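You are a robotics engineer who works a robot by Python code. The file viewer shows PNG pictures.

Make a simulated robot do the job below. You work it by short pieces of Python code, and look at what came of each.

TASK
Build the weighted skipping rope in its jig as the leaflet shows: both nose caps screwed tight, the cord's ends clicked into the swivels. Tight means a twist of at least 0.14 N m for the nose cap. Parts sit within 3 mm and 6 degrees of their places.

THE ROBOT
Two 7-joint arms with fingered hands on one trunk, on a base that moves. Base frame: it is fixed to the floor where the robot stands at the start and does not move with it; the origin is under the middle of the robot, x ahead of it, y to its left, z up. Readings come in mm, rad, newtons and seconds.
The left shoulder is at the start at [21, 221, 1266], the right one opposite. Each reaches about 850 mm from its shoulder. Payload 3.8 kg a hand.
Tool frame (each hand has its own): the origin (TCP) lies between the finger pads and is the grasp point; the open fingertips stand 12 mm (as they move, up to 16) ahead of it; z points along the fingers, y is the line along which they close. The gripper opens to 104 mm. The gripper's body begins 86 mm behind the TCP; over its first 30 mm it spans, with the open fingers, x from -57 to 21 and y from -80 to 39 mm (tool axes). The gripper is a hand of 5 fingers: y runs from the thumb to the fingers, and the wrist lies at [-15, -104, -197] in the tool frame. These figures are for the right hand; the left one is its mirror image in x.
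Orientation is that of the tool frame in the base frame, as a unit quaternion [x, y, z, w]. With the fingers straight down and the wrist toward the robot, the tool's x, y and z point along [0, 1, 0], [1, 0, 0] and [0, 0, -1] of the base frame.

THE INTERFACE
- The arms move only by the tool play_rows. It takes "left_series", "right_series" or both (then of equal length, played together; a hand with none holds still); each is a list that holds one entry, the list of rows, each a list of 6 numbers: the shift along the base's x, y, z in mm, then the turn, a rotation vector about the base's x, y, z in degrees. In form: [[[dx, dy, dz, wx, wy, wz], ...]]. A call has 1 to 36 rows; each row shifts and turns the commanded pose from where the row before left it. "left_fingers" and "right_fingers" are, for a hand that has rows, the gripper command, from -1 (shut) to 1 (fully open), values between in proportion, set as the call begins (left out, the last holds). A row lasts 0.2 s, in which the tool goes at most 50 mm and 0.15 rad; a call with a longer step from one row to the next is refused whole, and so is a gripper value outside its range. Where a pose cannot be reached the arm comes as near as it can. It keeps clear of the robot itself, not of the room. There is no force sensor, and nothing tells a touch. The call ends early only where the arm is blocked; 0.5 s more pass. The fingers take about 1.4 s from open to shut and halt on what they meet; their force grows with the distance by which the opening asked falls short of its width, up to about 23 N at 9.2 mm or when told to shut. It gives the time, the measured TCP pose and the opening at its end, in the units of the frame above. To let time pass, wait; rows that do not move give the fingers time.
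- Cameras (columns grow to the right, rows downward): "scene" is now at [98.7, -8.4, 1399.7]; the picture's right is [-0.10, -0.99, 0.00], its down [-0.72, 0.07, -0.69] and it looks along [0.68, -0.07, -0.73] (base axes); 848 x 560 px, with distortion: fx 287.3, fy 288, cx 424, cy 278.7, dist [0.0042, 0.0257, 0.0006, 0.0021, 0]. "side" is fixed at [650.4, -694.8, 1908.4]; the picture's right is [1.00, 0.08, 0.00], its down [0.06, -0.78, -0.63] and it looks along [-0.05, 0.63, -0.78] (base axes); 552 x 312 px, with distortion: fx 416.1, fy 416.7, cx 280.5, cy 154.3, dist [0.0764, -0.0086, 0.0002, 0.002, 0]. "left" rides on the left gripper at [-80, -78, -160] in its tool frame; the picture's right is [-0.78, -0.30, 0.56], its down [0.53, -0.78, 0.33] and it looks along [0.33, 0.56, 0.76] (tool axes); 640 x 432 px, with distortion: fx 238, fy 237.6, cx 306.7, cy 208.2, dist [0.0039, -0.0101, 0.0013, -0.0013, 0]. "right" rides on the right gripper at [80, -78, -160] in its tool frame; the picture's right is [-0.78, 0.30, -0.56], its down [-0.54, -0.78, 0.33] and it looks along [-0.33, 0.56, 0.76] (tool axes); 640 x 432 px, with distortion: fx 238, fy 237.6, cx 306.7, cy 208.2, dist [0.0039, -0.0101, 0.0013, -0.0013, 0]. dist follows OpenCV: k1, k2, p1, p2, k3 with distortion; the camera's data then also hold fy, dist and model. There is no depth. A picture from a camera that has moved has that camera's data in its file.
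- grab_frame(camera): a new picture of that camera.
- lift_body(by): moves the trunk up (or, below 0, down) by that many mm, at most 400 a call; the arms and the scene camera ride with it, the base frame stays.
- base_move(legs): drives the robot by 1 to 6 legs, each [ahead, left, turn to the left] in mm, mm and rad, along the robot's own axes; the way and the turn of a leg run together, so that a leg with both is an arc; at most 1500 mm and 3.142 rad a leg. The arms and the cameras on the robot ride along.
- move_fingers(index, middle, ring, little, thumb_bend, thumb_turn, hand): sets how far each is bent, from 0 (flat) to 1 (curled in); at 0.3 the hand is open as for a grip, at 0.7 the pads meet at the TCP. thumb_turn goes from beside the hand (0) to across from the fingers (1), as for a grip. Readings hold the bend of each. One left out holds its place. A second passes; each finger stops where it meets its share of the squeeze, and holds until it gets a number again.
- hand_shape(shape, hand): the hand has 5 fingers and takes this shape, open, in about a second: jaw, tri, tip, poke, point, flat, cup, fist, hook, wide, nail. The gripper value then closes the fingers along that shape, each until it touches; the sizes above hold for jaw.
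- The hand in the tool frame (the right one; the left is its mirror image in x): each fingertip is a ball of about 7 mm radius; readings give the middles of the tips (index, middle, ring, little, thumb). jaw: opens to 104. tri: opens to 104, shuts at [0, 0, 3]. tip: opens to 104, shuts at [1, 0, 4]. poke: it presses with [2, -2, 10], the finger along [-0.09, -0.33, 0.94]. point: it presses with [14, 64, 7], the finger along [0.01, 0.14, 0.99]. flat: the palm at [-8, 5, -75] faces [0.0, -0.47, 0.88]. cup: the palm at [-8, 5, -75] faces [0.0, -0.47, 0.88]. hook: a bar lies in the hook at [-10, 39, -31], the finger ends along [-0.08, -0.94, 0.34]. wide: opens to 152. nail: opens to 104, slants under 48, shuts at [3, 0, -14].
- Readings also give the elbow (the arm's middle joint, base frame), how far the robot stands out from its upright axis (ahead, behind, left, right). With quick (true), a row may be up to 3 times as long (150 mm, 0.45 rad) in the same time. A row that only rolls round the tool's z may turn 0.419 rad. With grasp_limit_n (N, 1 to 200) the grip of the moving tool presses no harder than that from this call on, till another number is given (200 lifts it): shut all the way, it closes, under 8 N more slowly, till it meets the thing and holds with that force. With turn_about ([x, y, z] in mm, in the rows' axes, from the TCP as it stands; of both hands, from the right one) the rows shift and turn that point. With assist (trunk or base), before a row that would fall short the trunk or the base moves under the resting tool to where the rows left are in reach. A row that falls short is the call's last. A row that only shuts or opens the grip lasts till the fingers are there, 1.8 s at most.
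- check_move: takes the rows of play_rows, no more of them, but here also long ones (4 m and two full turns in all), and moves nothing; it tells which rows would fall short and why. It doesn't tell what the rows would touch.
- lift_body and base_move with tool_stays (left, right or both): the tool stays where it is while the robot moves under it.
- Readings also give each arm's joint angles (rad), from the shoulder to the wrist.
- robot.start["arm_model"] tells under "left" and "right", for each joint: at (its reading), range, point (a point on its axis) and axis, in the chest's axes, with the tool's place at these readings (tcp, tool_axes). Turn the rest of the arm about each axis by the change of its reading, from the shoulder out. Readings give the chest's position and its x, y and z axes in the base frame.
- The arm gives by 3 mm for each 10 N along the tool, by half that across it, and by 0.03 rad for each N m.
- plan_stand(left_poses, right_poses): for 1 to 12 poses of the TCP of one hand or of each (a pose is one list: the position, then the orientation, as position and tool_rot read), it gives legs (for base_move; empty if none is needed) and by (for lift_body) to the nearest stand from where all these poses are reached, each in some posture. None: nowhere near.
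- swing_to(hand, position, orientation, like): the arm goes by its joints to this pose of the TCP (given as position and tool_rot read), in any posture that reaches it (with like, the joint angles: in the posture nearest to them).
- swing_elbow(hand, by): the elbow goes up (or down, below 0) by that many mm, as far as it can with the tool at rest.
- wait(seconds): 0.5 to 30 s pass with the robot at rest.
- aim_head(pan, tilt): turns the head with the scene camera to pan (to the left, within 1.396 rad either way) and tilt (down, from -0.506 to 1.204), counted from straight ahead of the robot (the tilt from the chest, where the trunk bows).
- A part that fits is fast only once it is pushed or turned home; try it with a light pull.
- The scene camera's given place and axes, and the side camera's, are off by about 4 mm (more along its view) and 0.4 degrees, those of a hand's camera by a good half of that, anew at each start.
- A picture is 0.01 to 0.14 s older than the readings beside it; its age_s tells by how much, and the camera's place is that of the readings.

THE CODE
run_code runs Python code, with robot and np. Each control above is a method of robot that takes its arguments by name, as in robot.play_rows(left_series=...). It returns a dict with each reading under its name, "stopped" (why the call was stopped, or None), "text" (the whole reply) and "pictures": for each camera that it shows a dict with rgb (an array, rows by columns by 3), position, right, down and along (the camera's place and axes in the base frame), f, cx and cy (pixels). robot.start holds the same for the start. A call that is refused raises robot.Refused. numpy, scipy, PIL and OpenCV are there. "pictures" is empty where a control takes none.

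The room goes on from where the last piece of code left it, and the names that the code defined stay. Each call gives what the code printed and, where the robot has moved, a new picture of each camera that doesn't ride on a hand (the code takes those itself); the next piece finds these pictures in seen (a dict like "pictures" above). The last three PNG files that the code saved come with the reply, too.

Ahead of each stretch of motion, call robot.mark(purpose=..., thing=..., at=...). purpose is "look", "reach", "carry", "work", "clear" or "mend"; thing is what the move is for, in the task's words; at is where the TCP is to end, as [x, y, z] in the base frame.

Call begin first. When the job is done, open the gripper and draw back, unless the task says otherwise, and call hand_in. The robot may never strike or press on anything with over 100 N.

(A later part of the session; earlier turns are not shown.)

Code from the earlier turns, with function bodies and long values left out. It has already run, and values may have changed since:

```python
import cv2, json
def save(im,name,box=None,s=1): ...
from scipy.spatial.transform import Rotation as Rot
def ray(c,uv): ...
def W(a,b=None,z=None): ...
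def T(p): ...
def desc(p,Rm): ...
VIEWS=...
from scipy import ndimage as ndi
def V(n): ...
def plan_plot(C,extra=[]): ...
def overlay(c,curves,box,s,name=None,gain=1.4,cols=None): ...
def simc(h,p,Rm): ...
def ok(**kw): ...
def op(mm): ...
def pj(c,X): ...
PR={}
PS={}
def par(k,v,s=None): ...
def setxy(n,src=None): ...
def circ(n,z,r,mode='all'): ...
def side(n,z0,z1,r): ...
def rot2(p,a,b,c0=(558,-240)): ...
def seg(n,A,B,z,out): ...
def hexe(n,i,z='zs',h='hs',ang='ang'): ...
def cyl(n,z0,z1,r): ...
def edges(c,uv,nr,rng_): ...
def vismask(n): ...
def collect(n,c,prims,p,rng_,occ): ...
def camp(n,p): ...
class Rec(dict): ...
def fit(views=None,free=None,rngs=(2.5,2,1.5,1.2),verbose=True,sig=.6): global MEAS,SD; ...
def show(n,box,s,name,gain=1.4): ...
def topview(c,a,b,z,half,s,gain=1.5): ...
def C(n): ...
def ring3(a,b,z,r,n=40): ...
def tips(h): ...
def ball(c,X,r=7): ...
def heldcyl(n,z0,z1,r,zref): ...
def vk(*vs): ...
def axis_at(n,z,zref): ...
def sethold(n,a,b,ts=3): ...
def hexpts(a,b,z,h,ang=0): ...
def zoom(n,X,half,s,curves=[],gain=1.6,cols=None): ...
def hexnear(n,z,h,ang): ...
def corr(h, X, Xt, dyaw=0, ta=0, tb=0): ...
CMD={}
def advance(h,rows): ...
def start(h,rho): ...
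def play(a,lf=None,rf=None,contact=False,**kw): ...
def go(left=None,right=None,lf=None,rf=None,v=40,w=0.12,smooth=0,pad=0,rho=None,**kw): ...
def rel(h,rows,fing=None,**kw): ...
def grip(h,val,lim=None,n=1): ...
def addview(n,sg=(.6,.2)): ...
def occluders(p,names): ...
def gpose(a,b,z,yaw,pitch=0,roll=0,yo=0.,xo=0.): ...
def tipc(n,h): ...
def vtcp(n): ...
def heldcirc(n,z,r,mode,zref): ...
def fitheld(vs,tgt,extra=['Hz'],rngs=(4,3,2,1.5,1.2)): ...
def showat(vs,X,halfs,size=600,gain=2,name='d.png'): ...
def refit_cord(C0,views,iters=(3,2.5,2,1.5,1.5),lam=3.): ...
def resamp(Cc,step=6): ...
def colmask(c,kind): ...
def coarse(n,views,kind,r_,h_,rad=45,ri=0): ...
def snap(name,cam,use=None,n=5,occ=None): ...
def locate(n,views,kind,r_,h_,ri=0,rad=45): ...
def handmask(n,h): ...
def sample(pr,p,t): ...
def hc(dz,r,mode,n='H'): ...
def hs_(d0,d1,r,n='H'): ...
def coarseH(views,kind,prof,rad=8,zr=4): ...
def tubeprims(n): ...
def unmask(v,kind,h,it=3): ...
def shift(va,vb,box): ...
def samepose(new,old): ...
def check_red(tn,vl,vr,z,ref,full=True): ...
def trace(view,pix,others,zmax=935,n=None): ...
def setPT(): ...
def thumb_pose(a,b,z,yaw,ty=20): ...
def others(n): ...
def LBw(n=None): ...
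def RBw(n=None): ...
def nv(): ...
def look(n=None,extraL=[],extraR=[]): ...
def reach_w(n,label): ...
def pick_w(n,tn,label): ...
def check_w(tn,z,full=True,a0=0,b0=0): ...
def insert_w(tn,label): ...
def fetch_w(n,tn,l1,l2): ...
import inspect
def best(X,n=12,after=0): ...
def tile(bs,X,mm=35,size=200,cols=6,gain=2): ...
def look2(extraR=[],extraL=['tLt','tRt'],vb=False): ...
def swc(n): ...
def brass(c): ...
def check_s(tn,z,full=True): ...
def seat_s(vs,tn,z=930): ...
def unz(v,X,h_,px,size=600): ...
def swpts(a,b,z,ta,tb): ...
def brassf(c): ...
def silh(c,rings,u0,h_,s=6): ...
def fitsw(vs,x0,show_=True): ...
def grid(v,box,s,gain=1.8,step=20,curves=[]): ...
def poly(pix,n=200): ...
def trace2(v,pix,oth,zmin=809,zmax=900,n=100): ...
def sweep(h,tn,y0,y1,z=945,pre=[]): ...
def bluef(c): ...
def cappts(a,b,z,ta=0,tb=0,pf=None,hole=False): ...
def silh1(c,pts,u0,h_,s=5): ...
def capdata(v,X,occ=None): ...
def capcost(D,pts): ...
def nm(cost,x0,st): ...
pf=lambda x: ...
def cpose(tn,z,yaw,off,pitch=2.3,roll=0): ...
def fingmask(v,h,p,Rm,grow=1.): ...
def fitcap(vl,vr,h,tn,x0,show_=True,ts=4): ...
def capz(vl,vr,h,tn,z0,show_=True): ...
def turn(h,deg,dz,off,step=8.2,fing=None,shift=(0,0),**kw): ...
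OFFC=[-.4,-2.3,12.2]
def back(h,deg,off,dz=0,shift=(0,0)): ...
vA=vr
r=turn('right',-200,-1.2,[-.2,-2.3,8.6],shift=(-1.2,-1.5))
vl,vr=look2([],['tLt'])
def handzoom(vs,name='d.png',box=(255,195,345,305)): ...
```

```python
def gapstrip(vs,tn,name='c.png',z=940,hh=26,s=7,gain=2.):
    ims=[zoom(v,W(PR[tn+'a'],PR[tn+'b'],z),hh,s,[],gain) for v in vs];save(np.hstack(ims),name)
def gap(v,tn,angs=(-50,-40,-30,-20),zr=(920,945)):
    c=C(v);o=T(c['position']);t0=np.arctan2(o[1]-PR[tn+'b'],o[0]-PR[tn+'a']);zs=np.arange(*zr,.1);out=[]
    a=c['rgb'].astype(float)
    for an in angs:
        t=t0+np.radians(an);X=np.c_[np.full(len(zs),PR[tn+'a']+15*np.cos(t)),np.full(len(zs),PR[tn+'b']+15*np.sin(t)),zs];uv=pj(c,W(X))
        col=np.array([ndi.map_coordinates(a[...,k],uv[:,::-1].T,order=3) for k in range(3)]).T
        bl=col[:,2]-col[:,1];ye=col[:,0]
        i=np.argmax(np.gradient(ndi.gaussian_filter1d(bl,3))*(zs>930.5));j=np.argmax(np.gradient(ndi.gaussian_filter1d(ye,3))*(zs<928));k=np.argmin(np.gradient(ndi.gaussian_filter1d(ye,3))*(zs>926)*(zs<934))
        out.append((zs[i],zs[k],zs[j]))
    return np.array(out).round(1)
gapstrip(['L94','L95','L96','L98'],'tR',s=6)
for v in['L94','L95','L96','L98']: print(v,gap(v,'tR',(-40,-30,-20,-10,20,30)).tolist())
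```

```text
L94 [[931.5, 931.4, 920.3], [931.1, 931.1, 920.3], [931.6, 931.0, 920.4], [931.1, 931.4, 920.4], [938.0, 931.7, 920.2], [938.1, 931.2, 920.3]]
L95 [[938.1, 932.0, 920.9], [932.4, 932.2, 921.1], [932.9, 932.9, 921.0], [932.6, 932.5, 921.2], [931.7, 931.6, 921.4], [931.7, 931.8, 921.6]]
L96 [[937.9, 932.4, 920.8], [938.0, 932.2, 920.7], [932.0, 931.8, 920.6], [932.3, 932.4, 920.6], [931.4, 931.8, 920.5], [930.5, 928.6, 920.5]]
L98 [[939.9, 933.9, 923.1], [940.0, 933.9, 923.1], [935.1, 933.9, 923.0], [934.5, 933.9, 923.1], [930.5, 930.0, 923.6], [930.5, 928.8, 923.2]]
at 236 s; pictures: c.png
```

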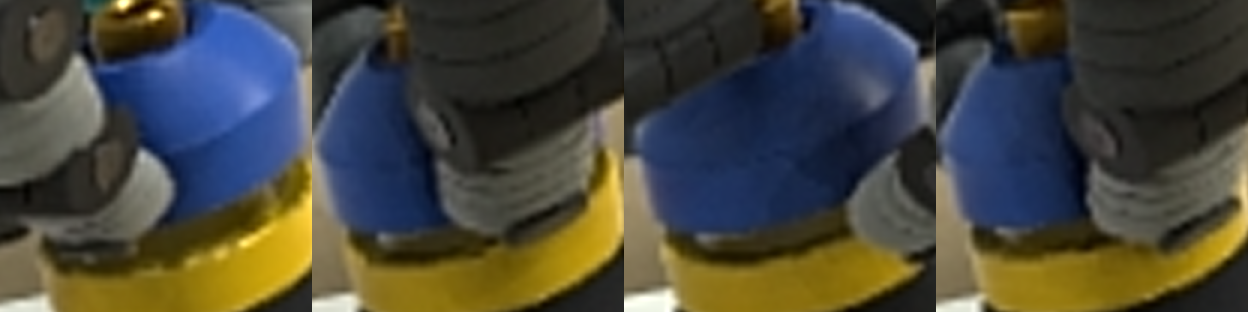

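```python
def stroke(h,tn,y0,y1,s0,s1,z0,dz,lim,LK):
    c=desc(*CMD[h])
    r=back(h,y0-c[3] if abs(y0-c[3])>1 else 0,[0,0,0],dz=z0-c[2],shift=(s0[0]-c[0],s0[1]-c[1]))
    vl,vr=LK();vh=vr if h=='right' else vl;print('OPEN',desc(*vtcp(vh)));out=[(vl,vr)]
    r=rel(h,[[0,0,0]]*4,-1,contact=True,grasp_limit_n=lim);print('GRIP',r[h+'_fingertips'])
    vl,vr=LK();vh=vr if h=='right' else vl;out.append((vl,vr))
    r=turn(h,y1-y0,dz,[0,0,0],shift=(s1[0]-s0[0],s1[1]-s0[1]))
    vl,vr=LK();vh=vr if h=='right' else vl;print('END',desc(*vtcp(vh)),desc(*CMD[h]),r[h+'_fingertips']);out.append((vl,vr));return out
o=stroke('right','tR',145,-60,(560.7,-281.6),(559.9,-283.1),942.6,-1.8,16,lambda:look2([],['tLt']))
handzoom([x[1] for x in o]);gapstrip(['L96']+[x[0] for x in o],'tR',s=6)
for v in[x[0] for x in o]: print(v,gap(v,'tR',(-45,-40,-35,-30)).tolist())
```

```text
right 118 cam-tcp [ 560.3 -283.8  945.3  145.1    2.7    0.2] read [ 559.5 -283.7  948.8  145.2    2.7    0.2] open 44.5 q [1.524, 0.62, -1.82, 1.538, 2.22, -1.361, -1.787] elbow [ 451. -569. 1241.]
   err [-0.4 -1.7  0.5] [0.1 0.4 0.1]
OPEN [ 559.  -284.1  946.   145.3    2.9    0.3]
right 119 cam-tcp [ 559.  -282.8  947.6  145.     2.6    0.1] read [ 559.5 -283.9  948.8  145.     2.6    0.1] open 19.8 q [1.524, 0.62, -1.82, 1.539, 2.218, -1.36, -1.784] elbow [ 452. -570. 1240.]
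   err [-1.7 -0.8  2.8] [0.1 0.3 0. ]
GRIP [[9.6, 17.0, 4.0], [-7.8, 17.8, 5.3], [-24.8, -7.6, -60.7], [-35.8, -8.2, -67.3], [0.2, -19.8, 2.7]]
right 120 cam-tcp [ 559.6 -284.3  945.   -59.8    2.7    0.2] read [ 560.8 -284.7  946.4  -59.8    2.8    0.3] open 21.0 q [1.396, 0.428, -1.758, 1.99, 0.932, -2.007, 2.599] elbow [ 470. -518. 1203.]
   err [-0.4 -0.8  2. ] [-0.2 -0.4  0.2]
END [ 559.3 -285.2  945.   -59.9    2.8    0.1] [ 559.9 -283.1  940.8  -60.     2.3   -0. ] [[9.2, 16.1, 3.2], [-8.3, 17.0, 3.8], [-24.5, -4.4, -66.1], [-37.8, -4.9, -71.1], [-0.4, -21.1, 3.0]]
L99 [[936.3, 932.5, 920.6], [936.5, 932.2, 920.6], [936.6, 932.1, 920.6], [936.7, 931.7, 920.7]]
L100 [[936.4, 932.3, 920.6], [936.7, 932.3, 920.7], [936.6, 932.1, 920.7], [932.1, 931.9, 920.7]]
L101 [[942.8, 929.6, 927.2], [940.7, 933.4, 926.4], [938.9, 928.3, 925.5], [937.7, 927.0, 925.1]]
at 251 s; pictures: scene, side, d.png, c.png
```

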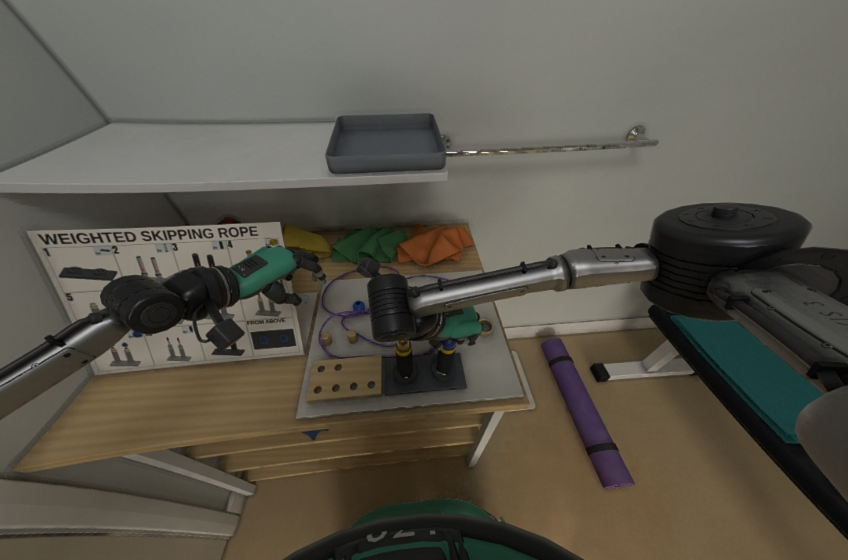

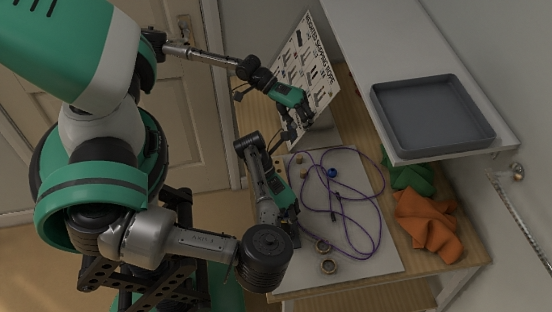

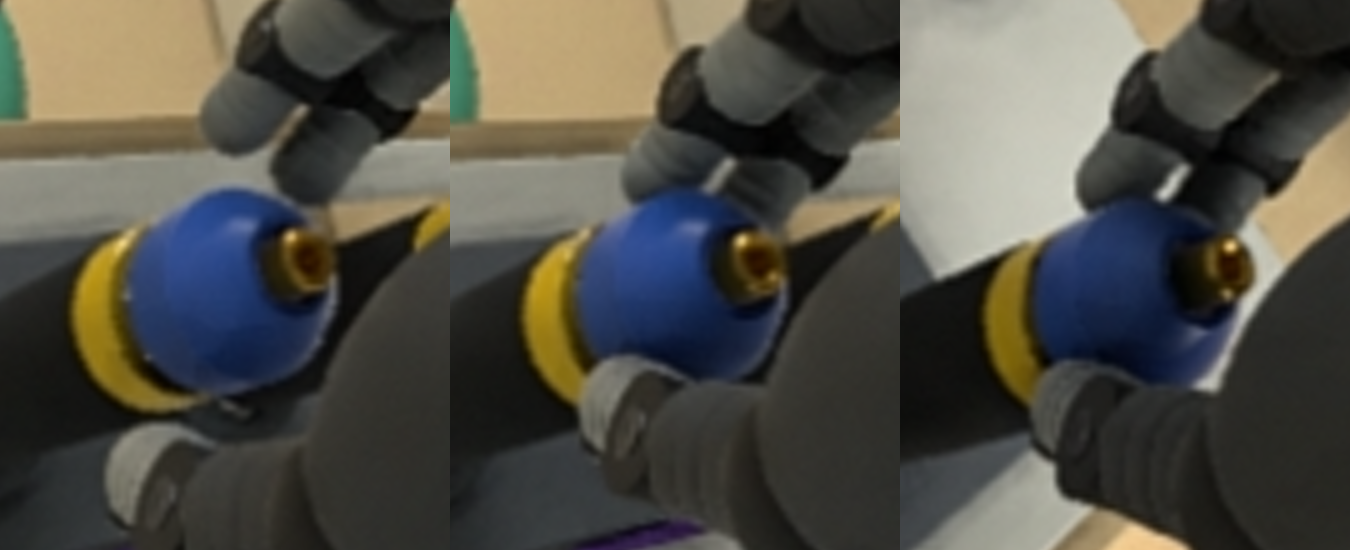

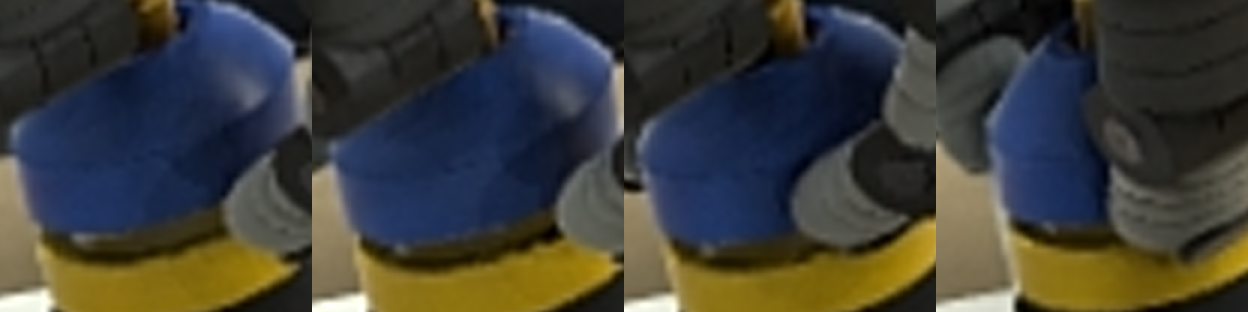

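```python
vl,vr=o[-1]
box=(500,30,640,290)
save(np.hstack([overlay(C(v),[ring3(PR['tRa'],PR['tRb'],931,15.6,30),ring3(PR['tLa'],PR['tLb'],931,15.6,30)],box,3.5,None,1.8,None) for v in['L98',vl]]),'c.png')
box=(130,190,360,400)
save(np.hstack([overlay(C(v),[ring3(PR['tRa'],PR['tRb'],931,15.6,30),ring3(PR['tLa'],PR['tLb'],931,15.6,30)],box,3,None,2.2,None) for v in['R98',vr]]),'d.png')
fit([vl,vr],free=vk(vl,vr),rngs=(1.5,1.2))
```

```text
L101 259 mad 0.15 [ 0.33  0.09 -0.02  0.08 -0.07 -0.19]
R101 154 mad 0.2 [ 0.12 -0.14  0.4   0.   -0.21 -0.09]
at 251 s; pictures: c.png, d.png
```

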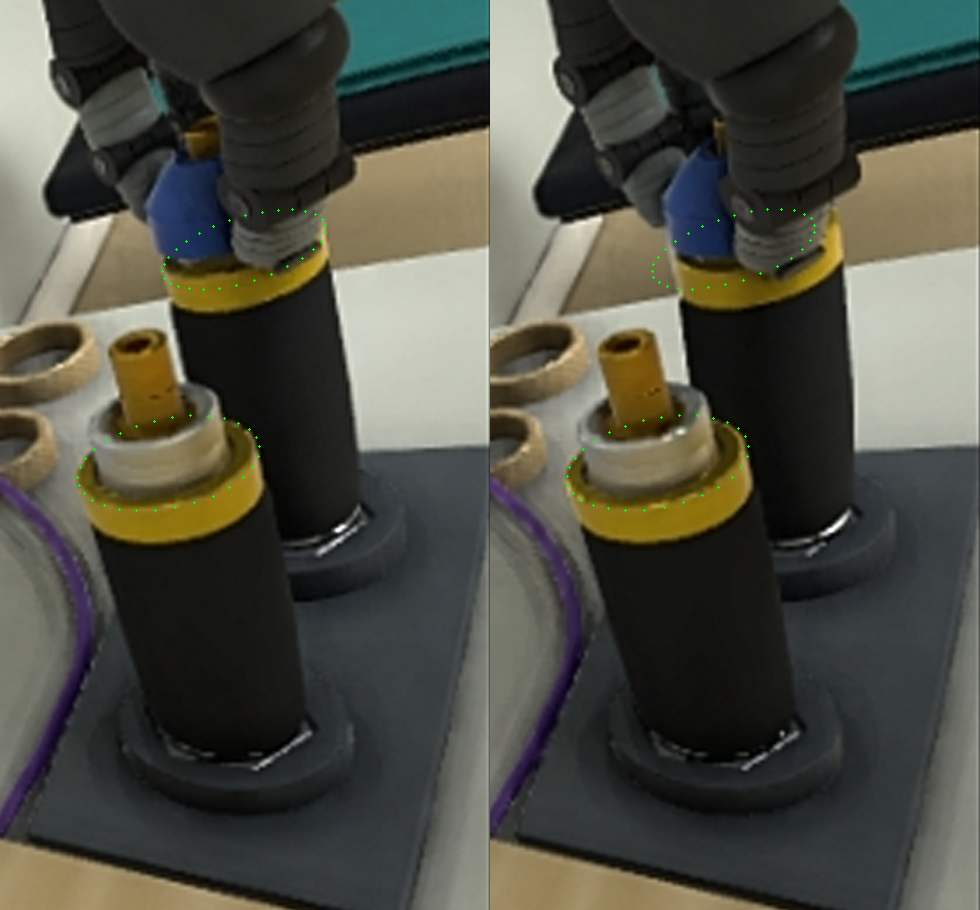

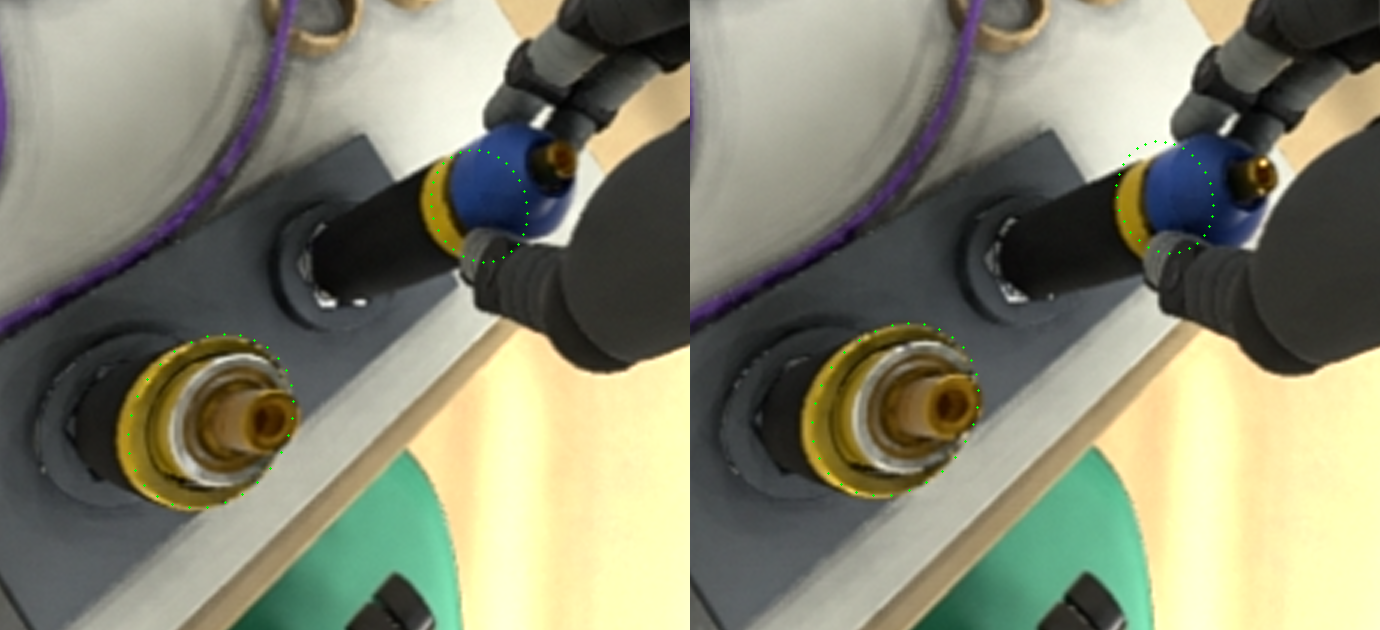

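```python
def gap2(v,tn,da,db,angs):
    a0,b0=PR[tn+'a'],PR[tn+'b'];PR[tn+'a']+=da;PR[tn+'b']+=db
    c=C(v);o_=T(c['position']);t0=np.arctan2(o_[1]-PR[tn+'b'],o_[0]-PR[tn+'a']);zs=np.arange(912,965,.1);a=c['rgb'].astype(float);col=0
    for an in angs:
        t=t0+np.radians(an);X=np.c_[np.full(len(zs),PR[tn+'a']+15*np.cos(t)),np.full(len(zs),PR[tn+'b']+15*np.sin(t)),zs];uv=pj(c,W(X))
        col=col+np.array([ndi.map_coordinates(a[...,k],uv[:,::-1].T,order=3) for k in range(3)]).T/len(angs)
    PR[tn+'a'],PR[tn+'b']=a0,b0
    lum=ndi.gaussian_filter1d(col,2,axis=0);g=np.gradient(lum,axis=0)
    j=np.argmax(g[:,0]*(zs<928));i=np.argmax((g[:,2]-g[:,0]*.5)*(zs>zs[j]+11)*(zs<zs[j]+21))
    return zs[j].round(1),zs[i].round(1),(zs[i]-zs[j]).round(2)
A_=np.arange(-48,-28,2)
for v,da,db in[('L95',.9,-.5),('L96',.7,0),('L98',.5,-3),('L99',0,0),('L100',0,0),('L101',-4.5,-2)]: print(v,gap2(v,'tR',da,db,A_),gap2(v,'tR',da,db,A_-12))
print(gap2('L94','tR',0,0,np.arange(15,40,2)))
```

```text
L95 (np.float64(920.8), np.float64(936.9), np.float64(16.1)) (np.float64(920.6), np.float64(937.2), np.float64(16.6))
L96 (np.float64(921.0), np.float64(937.1), np.float64(16.1)) (np.float64(921.1), np.float64(938.0), np.float64(16.9))
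L98 (np.float64(920.8), np.float64(936.9), np.float64(16.1)) (np.float64(920.6), np.float64(936.6), np.float64(16.0))
L99 (np.float64(920.5), np.float64(936.3), np.float64(15.8)) (np.float64(920.6), np.float64(936.7), np.float64(16.1))
L100 (np.float64(920.6), np.float64(936.5), np.float64(15.9)) (np.float64(920.7), np.float64(936.8), np.float64(16.1))
L101 (np.float64(921.3), np.float64(936.7), np.float64(15.4)) (np.float64(921.2), np.float64(936.9), np.float64(15.7))
(np.float64(919.1), np.float64(937.9), np.float64(18.8))
at 251 s; pictures: none, as the robot has not moved
```

```python
def rect(v,tn,da,db,s=12,half=20,zr=(915,972),gain=2.):
    c=C(v);o_=T(c['position']);P0=np.array([PR[tn+'a']+da,PR[tn+'b']+db]);d=o_[:2]-P0;d/=np.linalg.norm(d);u=np.array([-d[1],d[0]])
    xs=np.arange(-half,half,1/s);zs=np.arange(zr[1],zr[0],-1/s);Xg,Zg=np.meshgrid(xs,zs)
    m=pj(c,W(np.c_[P0[0]+Xg.ravel()*u[0],P0[1]+Xg.ravel()*u[1],Zg.ravel()])).reshape(Xg.shape+(2,)).astype(np.float32)
    im=np.ascontiguousarray(np.clip(cv2.remap(c['rgb'].astype(np.float32),m[...,0],m[...,1],cv2.INTER_CUBIC)*gain,0,255).astype(np.uint8))
    for z in range(zr[0]+5-zr[0]%5,zr[1],5): y=int((zr[1]-z)*s);im[y,::6]=(255,0,0);cv2.putText(im,str(z),(0,y),0,.35,(255,255,255))
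    return im
save(np.hstack([rect(v,'tR',da,db,10,19,(905,972)) for v,da,db in[('L95',.9,-.5),('L98',.5,-3),('L101',-4.5,-2)]]),'c.png')
save(np.hstack([rect(v,'tR',da,db,10,19,(880,985),2.4) for v,da,db in[('R95',.9,-.5),('R98',.5,-3),('R101',-4.5,-2)]]),'d.png')
```

```text
at 251 s; pictures: c.png, d.png
```

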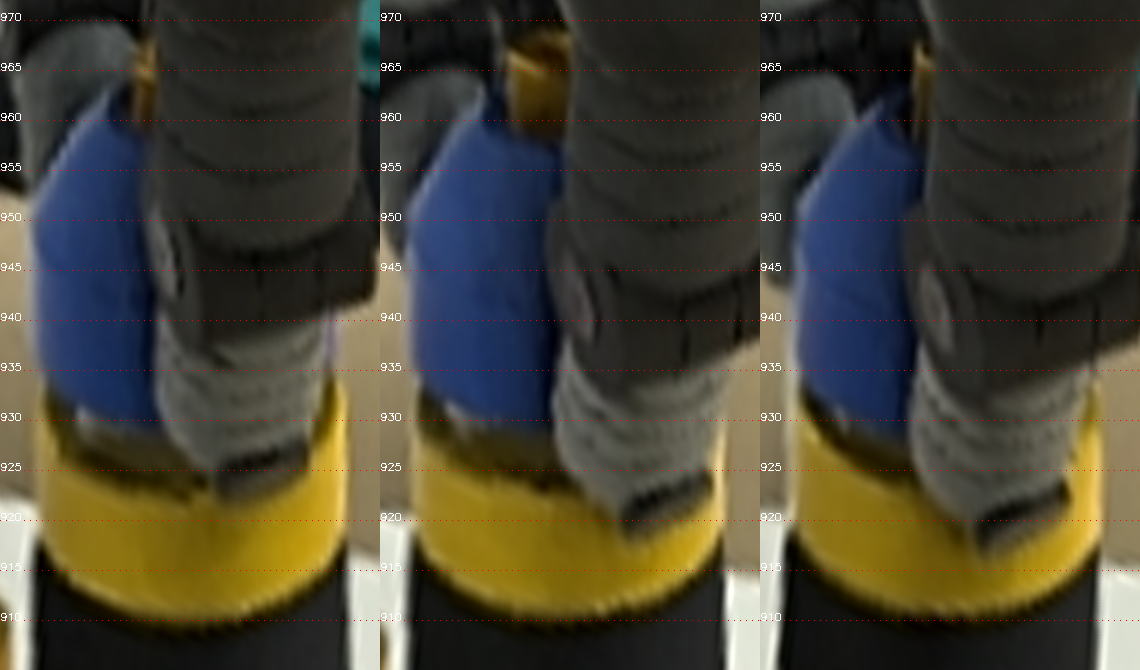

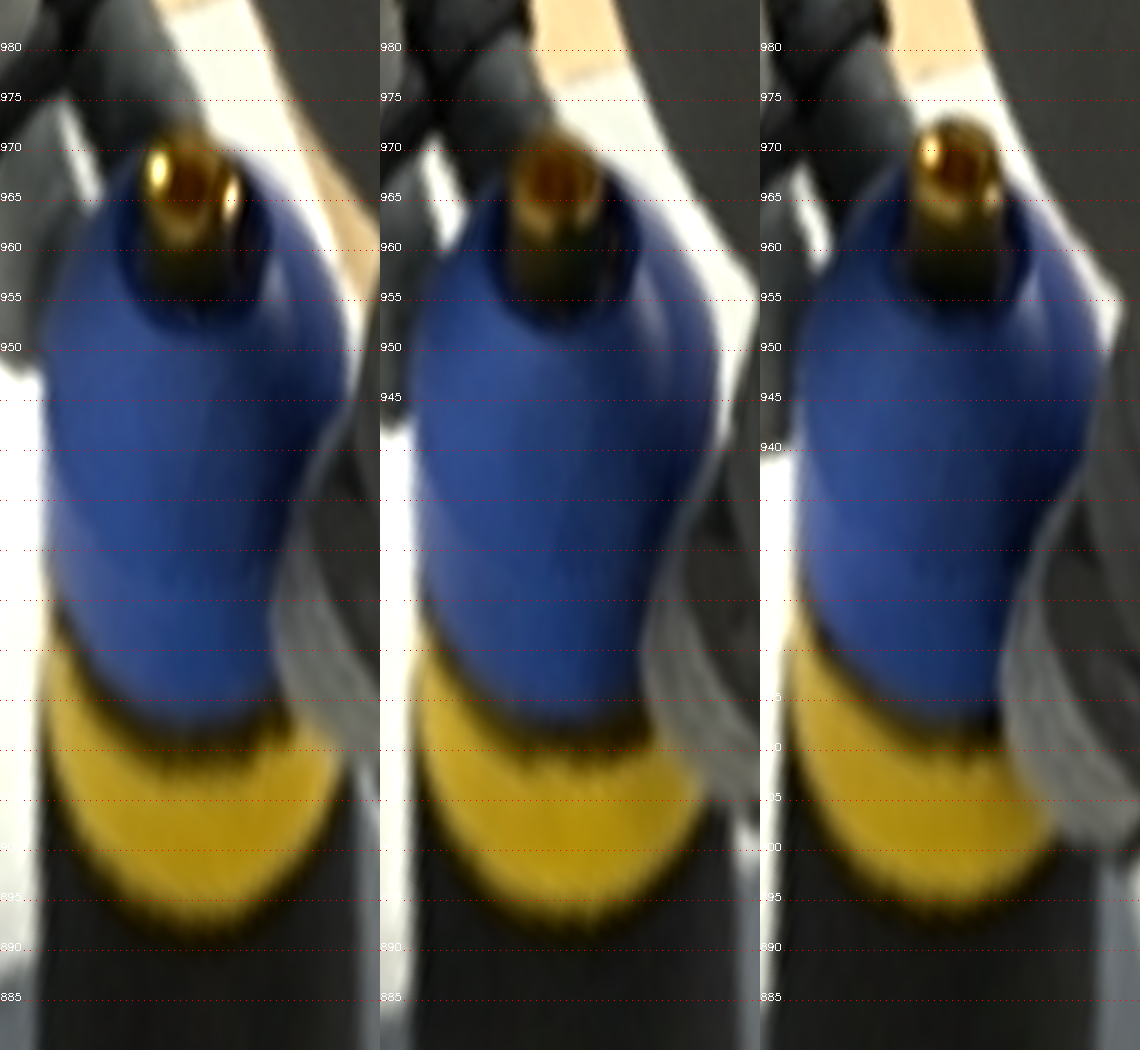

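```python
c=desc(*CMD['right'])
r=back('right',145-c[3],[0,0,0],dz=942.2-c[2],shift=(561.4-c[0],-280.6-c[1]))
vl,vr=look2([],['tLt']);print(desc(*vtcp(vr)))
save(np.hstack([rect(v,'tR',da,db,10,19,(905,972)) for v,da,db in[('L96',.5,0),('L99',0,0),(vl,0,0)]]),'c.png')
save(np.hstack([rect(v,'tR',da,db,10,19,(880,985),2.) for v,da,db in[('R96',.5,0),('R99',0,0),(vr,0,0)]]),'d.png')
for v in['L96','L99',vl]: print(v,gap2(v,'tR',0,0,np.arange(-25,0,2)))
```

```text
right 121 cam-tcp [ 558.6 -281.   945.8  145.4    2.9   -0.1] read [ 561.2 -281.6  948.1  145.3    2.9   -0.2] open 44.7 q [1.524, 0.618, -1.822, 1.536, 2.224, -1.36, -1.794] elbow [ 452. -568. 1237.]
   err [-2.8  0.1  1.4] [0.4 0.5 0.4]
[ 558.3 -281.7  945.3  145.3    2.9    0.1]
L96 (np.float64(920.5), np.float64(938.1), np.float64(17.6))
L99 (np.float64(920.2), np.float64(936.6), np.float64(16.4))
L102 (np.float64(920.3), np.float64(936.2), np.float64(15.9))
at 258 s; pictures: scene, side, c.png, d.png
```

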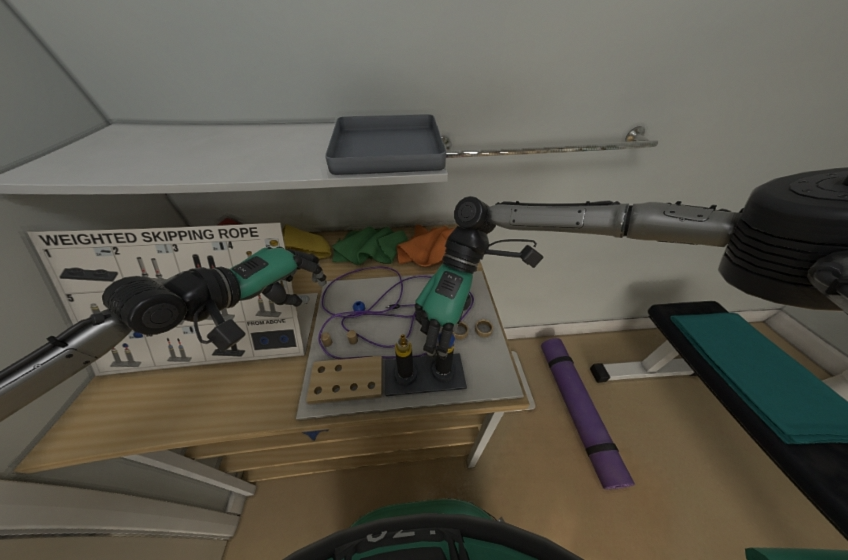

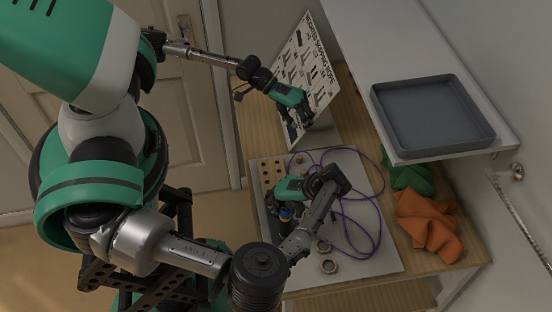

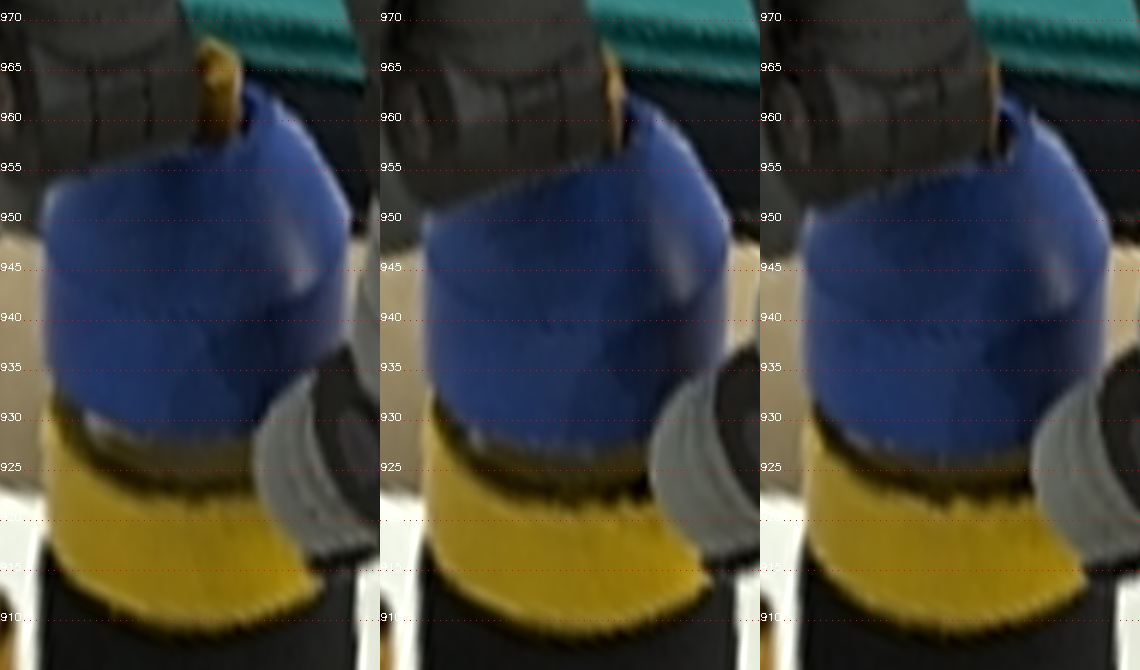

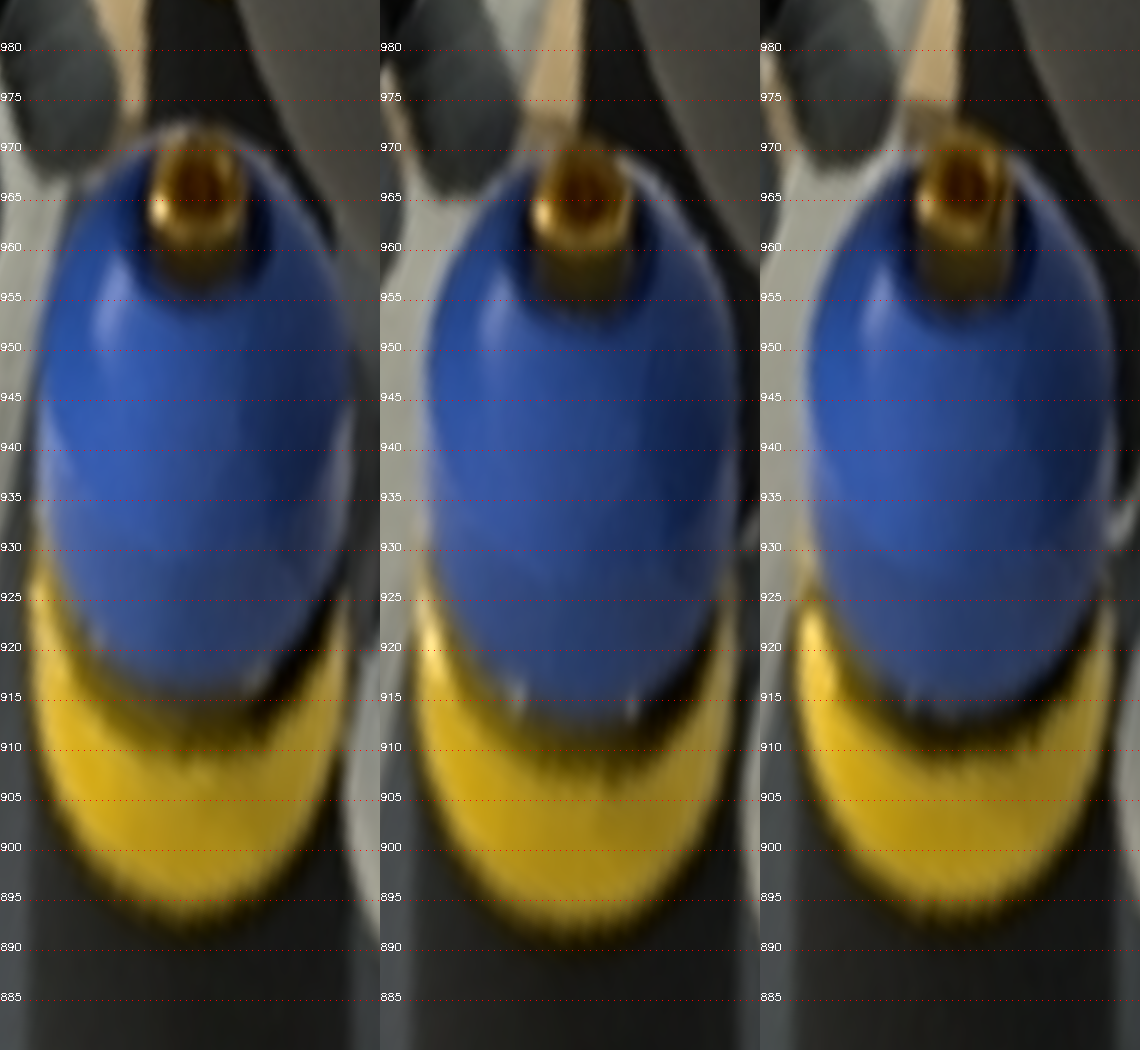

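```python
vO=(vl,vr)
r=rel('right',[[1.0,0,0]]+[[0,0,0]]*3,-1,contact=True,grasp_limit_n=21);print('GRIP',r['right_fingertips'])
vl,vr=look2([],['tLt']);vA=vr;print(desc(*vtcp(vr)),desc(*CMD['right']))
r=turn('right',-60,-.3,[0,0,0],shift=(-.5,-.3))
vl,vr=look2([],['tLt']);print(desc(*vtcp(vr)),desc(*CMD['right']),r['right_fingertips'])
handzoom([vO[1],vA,vr])
```

```text
right 122 cam-tcp [ 560.6 -281.7  945.2  145.2    2.7    0.1] read [ 561.1 -281.3  947.6  145.2    2.7    0. ] open 23.3 q [1.525, 0.614, -1.822, 1.531, 2.224, -1.361, -1.792] elbow [ 455. -568. 1243.]
   err [-1.8 -0.7  0.8] [0.2 0.4 0.2]
GRIP [[8.8, 18.9, 4.4], [-8.8, 19.2, 4.2], [-24.9, -7.2, -56.1], [-36.2, -7.9, -62.4], [0.0, -19.6, 2.8]]
[ 560.  -282.7  945.5  145.4    2.8    0.1] [ 562.4 -280.6  942.2  145.     2.3   -0. ]
right 123 cam-tcp [ 559.4 -281.4  945.4   85.4    2.6    0. ] read [ 561.4 -283.5  947.3   85.4    2.5    0.1] open 22.0 q [1.658, 0.949, -2.016, 1.981, 1.929, -0.609, -0.768] elbow [ 391. -644. 1267.]
   err [-2.5  0.   1.3] [0.3 0.  0.4]
[ 559.1 -282.2  945.3   85.4    2.4    0.1] [ 561.9 -280.9  941.9   85.     2.3   -0. ] [[8.9, 19.2, 4.4], [-9.0, 18.1, 5.4], [-24.7, -5.0, -65.8], [-36.8, -5.2, -70.8], [-1.3, -19.1, 3.3]]
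at 262 s; pictures: scene, side, d.png
```

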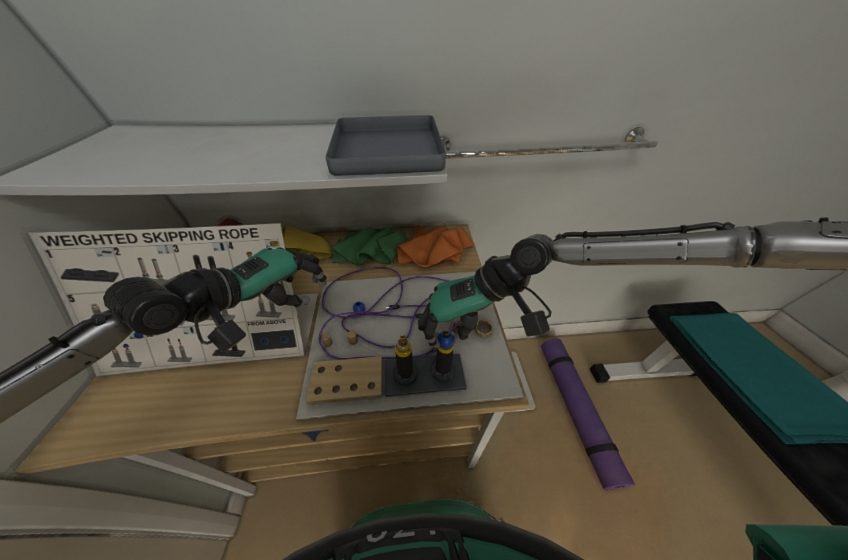

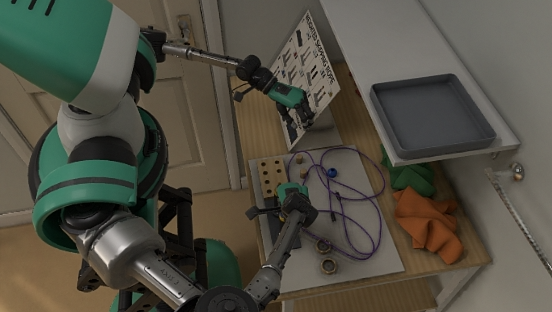

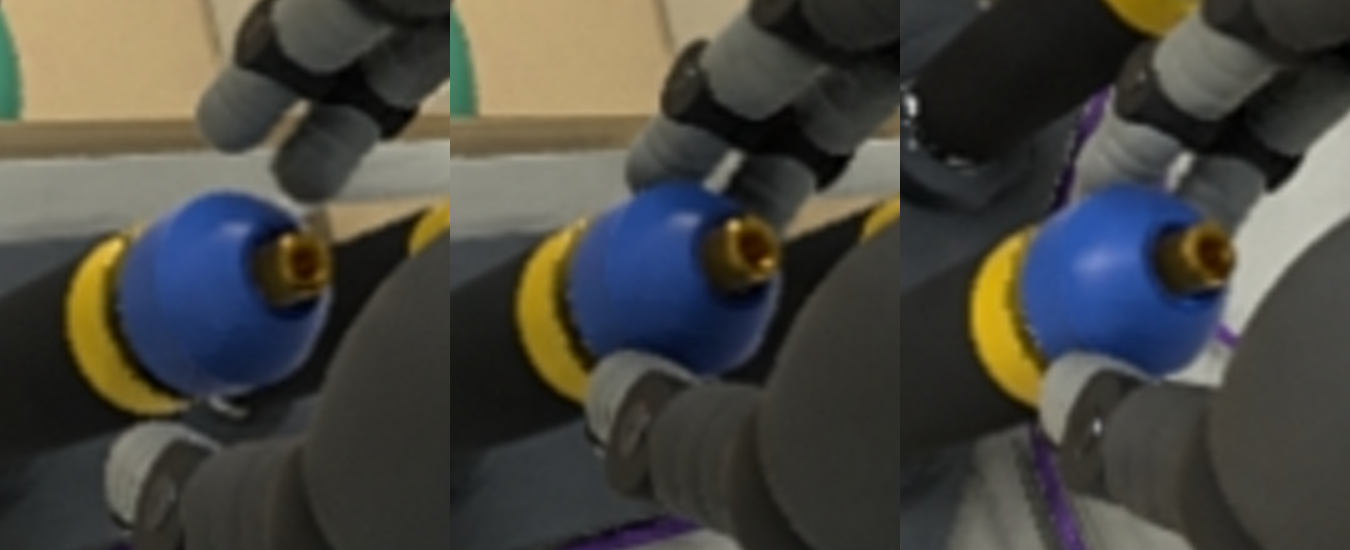

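```python
def relpose(v0,v1):
    # pose of v1 against v0 by dense alignment on the mat plane and landmarks
    samepose(v1,v0)
    for i in range(6): PS.pop('%s_%d'%(v1,i),None)
    fit([v0],free=vk(v0),rngs=(1.5,1.2),verbose=False);fit([v1],free=vk(v1),rngs=(3,2,1.5,1.2),verbose=False)
    return desc(*vtcp(v0)),desc(*vtcp(v1))
def flowrot(v0,v1,h):
    g0,g1=[cv2.cvtColor(VIEWS[v][1]['rgb'],cv2.COLOR_RGB2GRAY) for v in(v0,v1)]
    m=(~ndi.binary_dilation(handmask(v0,h),iterations=25)).astype(np.uint8)
    p0=cv2.goodFeaturesToTrack(g0,400,.02,6,mask=m);p1,st,_=cv2.calcOpticalFlowPyrLK(g0,g1,p0,None,winSize=(17,17));p0=p0[st[:,0]>0,0];p1=p1[st[:,0]>0,0]
    c=C(v0);X=[];keep=[]
    for u in p0:
        o_,d=ray(c,u);t=(808-o_[2])/d[2] if d[2]<-.05 else 1e9;P_=T(o_+d*min(t,1e4))
        if not(480<P_[0]<950 and -450<P_[1]<300): t=min(-o_[2]/d[2] if d[2]<-.05 else 1500,1500)
        X.append(o_+d*t)
    X=np.array(X);p,Rm=vtcp(v0)
    from scipy.optimize import least_squares
    def res(x): return (pj(c,Rot.from_rotvec(np.radians(x[3:])).inv().apply(X-p-x[:3])+p)-p1).ravel()
    s=least_squares(res,np.zeros(6),loss='cauchy',f_scale=.15);print('n',len(X),'shift',T(s.x[:3]).round(2),'rot',T(s.x[3:]).round(3),'mad',np.median(np.abs(s.fun)).round(3));return s.x
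vH=(vl,vr)
r=grip('right',op(45));vl,vr=look2([],['tLt'])
flowrot(vH[1],vr,'right')
save(np.hstack([rect(v,'tR',da,db,10,19,(905,972)) for v,da,db in[('L102',0,0),(vH[0],0,0),(vl,0,0)]]),'c.png')
save(np.hstack([rect(v,'tR',da,db,10,19,(880,985),2.) for v,da,db in[('R102',0,0),(vH[1],0,0),(vr,0,0)]]),'d.png')
```

```text
right 124 cam-tcp [ 560.  -280.5  946.3   85.     2.5    0. ] read [ 560.  -282.5  946.4   85.1    2.5   -0. ] open 45.2 q [1.662, 0.953, -2.021, 1.988, 1.916, -0.602, -0.752] elbow [ 389. -645. 1268.]
   err [-1.9  0.9  2.2] [ 0.2  0.  -0. ]
[[8.6, 29.8, 4.6], [-9.3, 29.7, 3.9], [-25.1, -8.0, -57.2], [-36.5, -8.6, -63.1], [0.0, -31.2, 2.7]]
Traceback (most recent call last):
  File "code128", line 22, in <module>
    flowrot(vH[1],vr,'right')
    ~~~~~~~^^^^^^^^^^^^^^^^^^
  File "code128", line 10, in flowrot
    p0=cv2.goodFeaturesToTrack(g0,400,.02,6,mask=m);p1,st,_=cv2.calcOpticalFlowPyrLK(g0,g1,p0,None,winSize=(17,17));p0=p0[st[:,0]>0,0];p1=p1[st[:,0]>0,0]
                                                            ~~~~~~~~~~~~~~~~~~~~~~~~^^^^^^^^^^^^^^^^^^^^^^^^^^^^^^^
cv2.error: OpenCV(4.12.0) /io/opencv/modules/video/src/lkpyramid.cpp:753: error: (-215:Assertion failed) img.depth() == CV_8U && winSize.width > 2 && winSize.height > 2 in function 'buildOpticalFlowPyramid'
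at 264 s; pictures: scene, side
```

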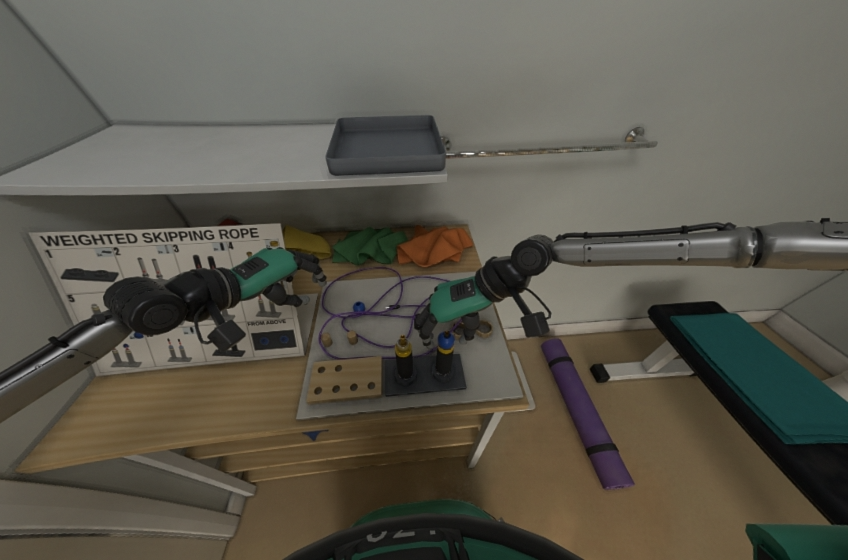

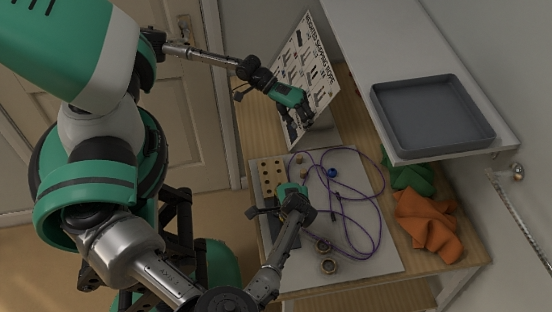

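```python
src=inspect.getsource(flowrot).replace("cv2.cvtColor(VIEWS[v][1]['rgb'],cv2.COLOR_RGB2GRAY)","np.clip(VIEWS[v][1]['rgb'].astype(float).mean(2)*1.5,0,255).astype(np.uint8)");exec(src)
flowrot(vH[1],vr,'right');flowrot('R102','R103','right');flowrot('R99','R100','right');flowrot('R96','R97','right')
save(np.hstack([rect(v,'tR',da,db,10,19,(905,972)) for v,da,db in[('L102',0,0),(vH[0],0,0),(vl,0,0)]]),'c.png')
save(np.hstack([rect(v,'tR',da,db,10,19,(880,985),2.) for v,da,db in[('R102',0,0),(vH[1],0,0),(vr,0,0)]]),'d.png')
```

```text
n 249 shift [-0.19  0.41 -0.66] rot [ 0.006  0.04  -0.302] mad 0.169
n 257 shift [ 1.3   0.14 -0.36] rot [-0.131  0.007  0.097] mad 0.194
n 245 shift [-0.34 -0.16  0.05] rot [-0.098 -0.031  0.106] mad 0.063
n 241 shift [ 0.66  2.85 -2.02] rot [-0.027 -0.019 -0.092] mad 0.225
at 264 s; pictures: c.png, d.png
```

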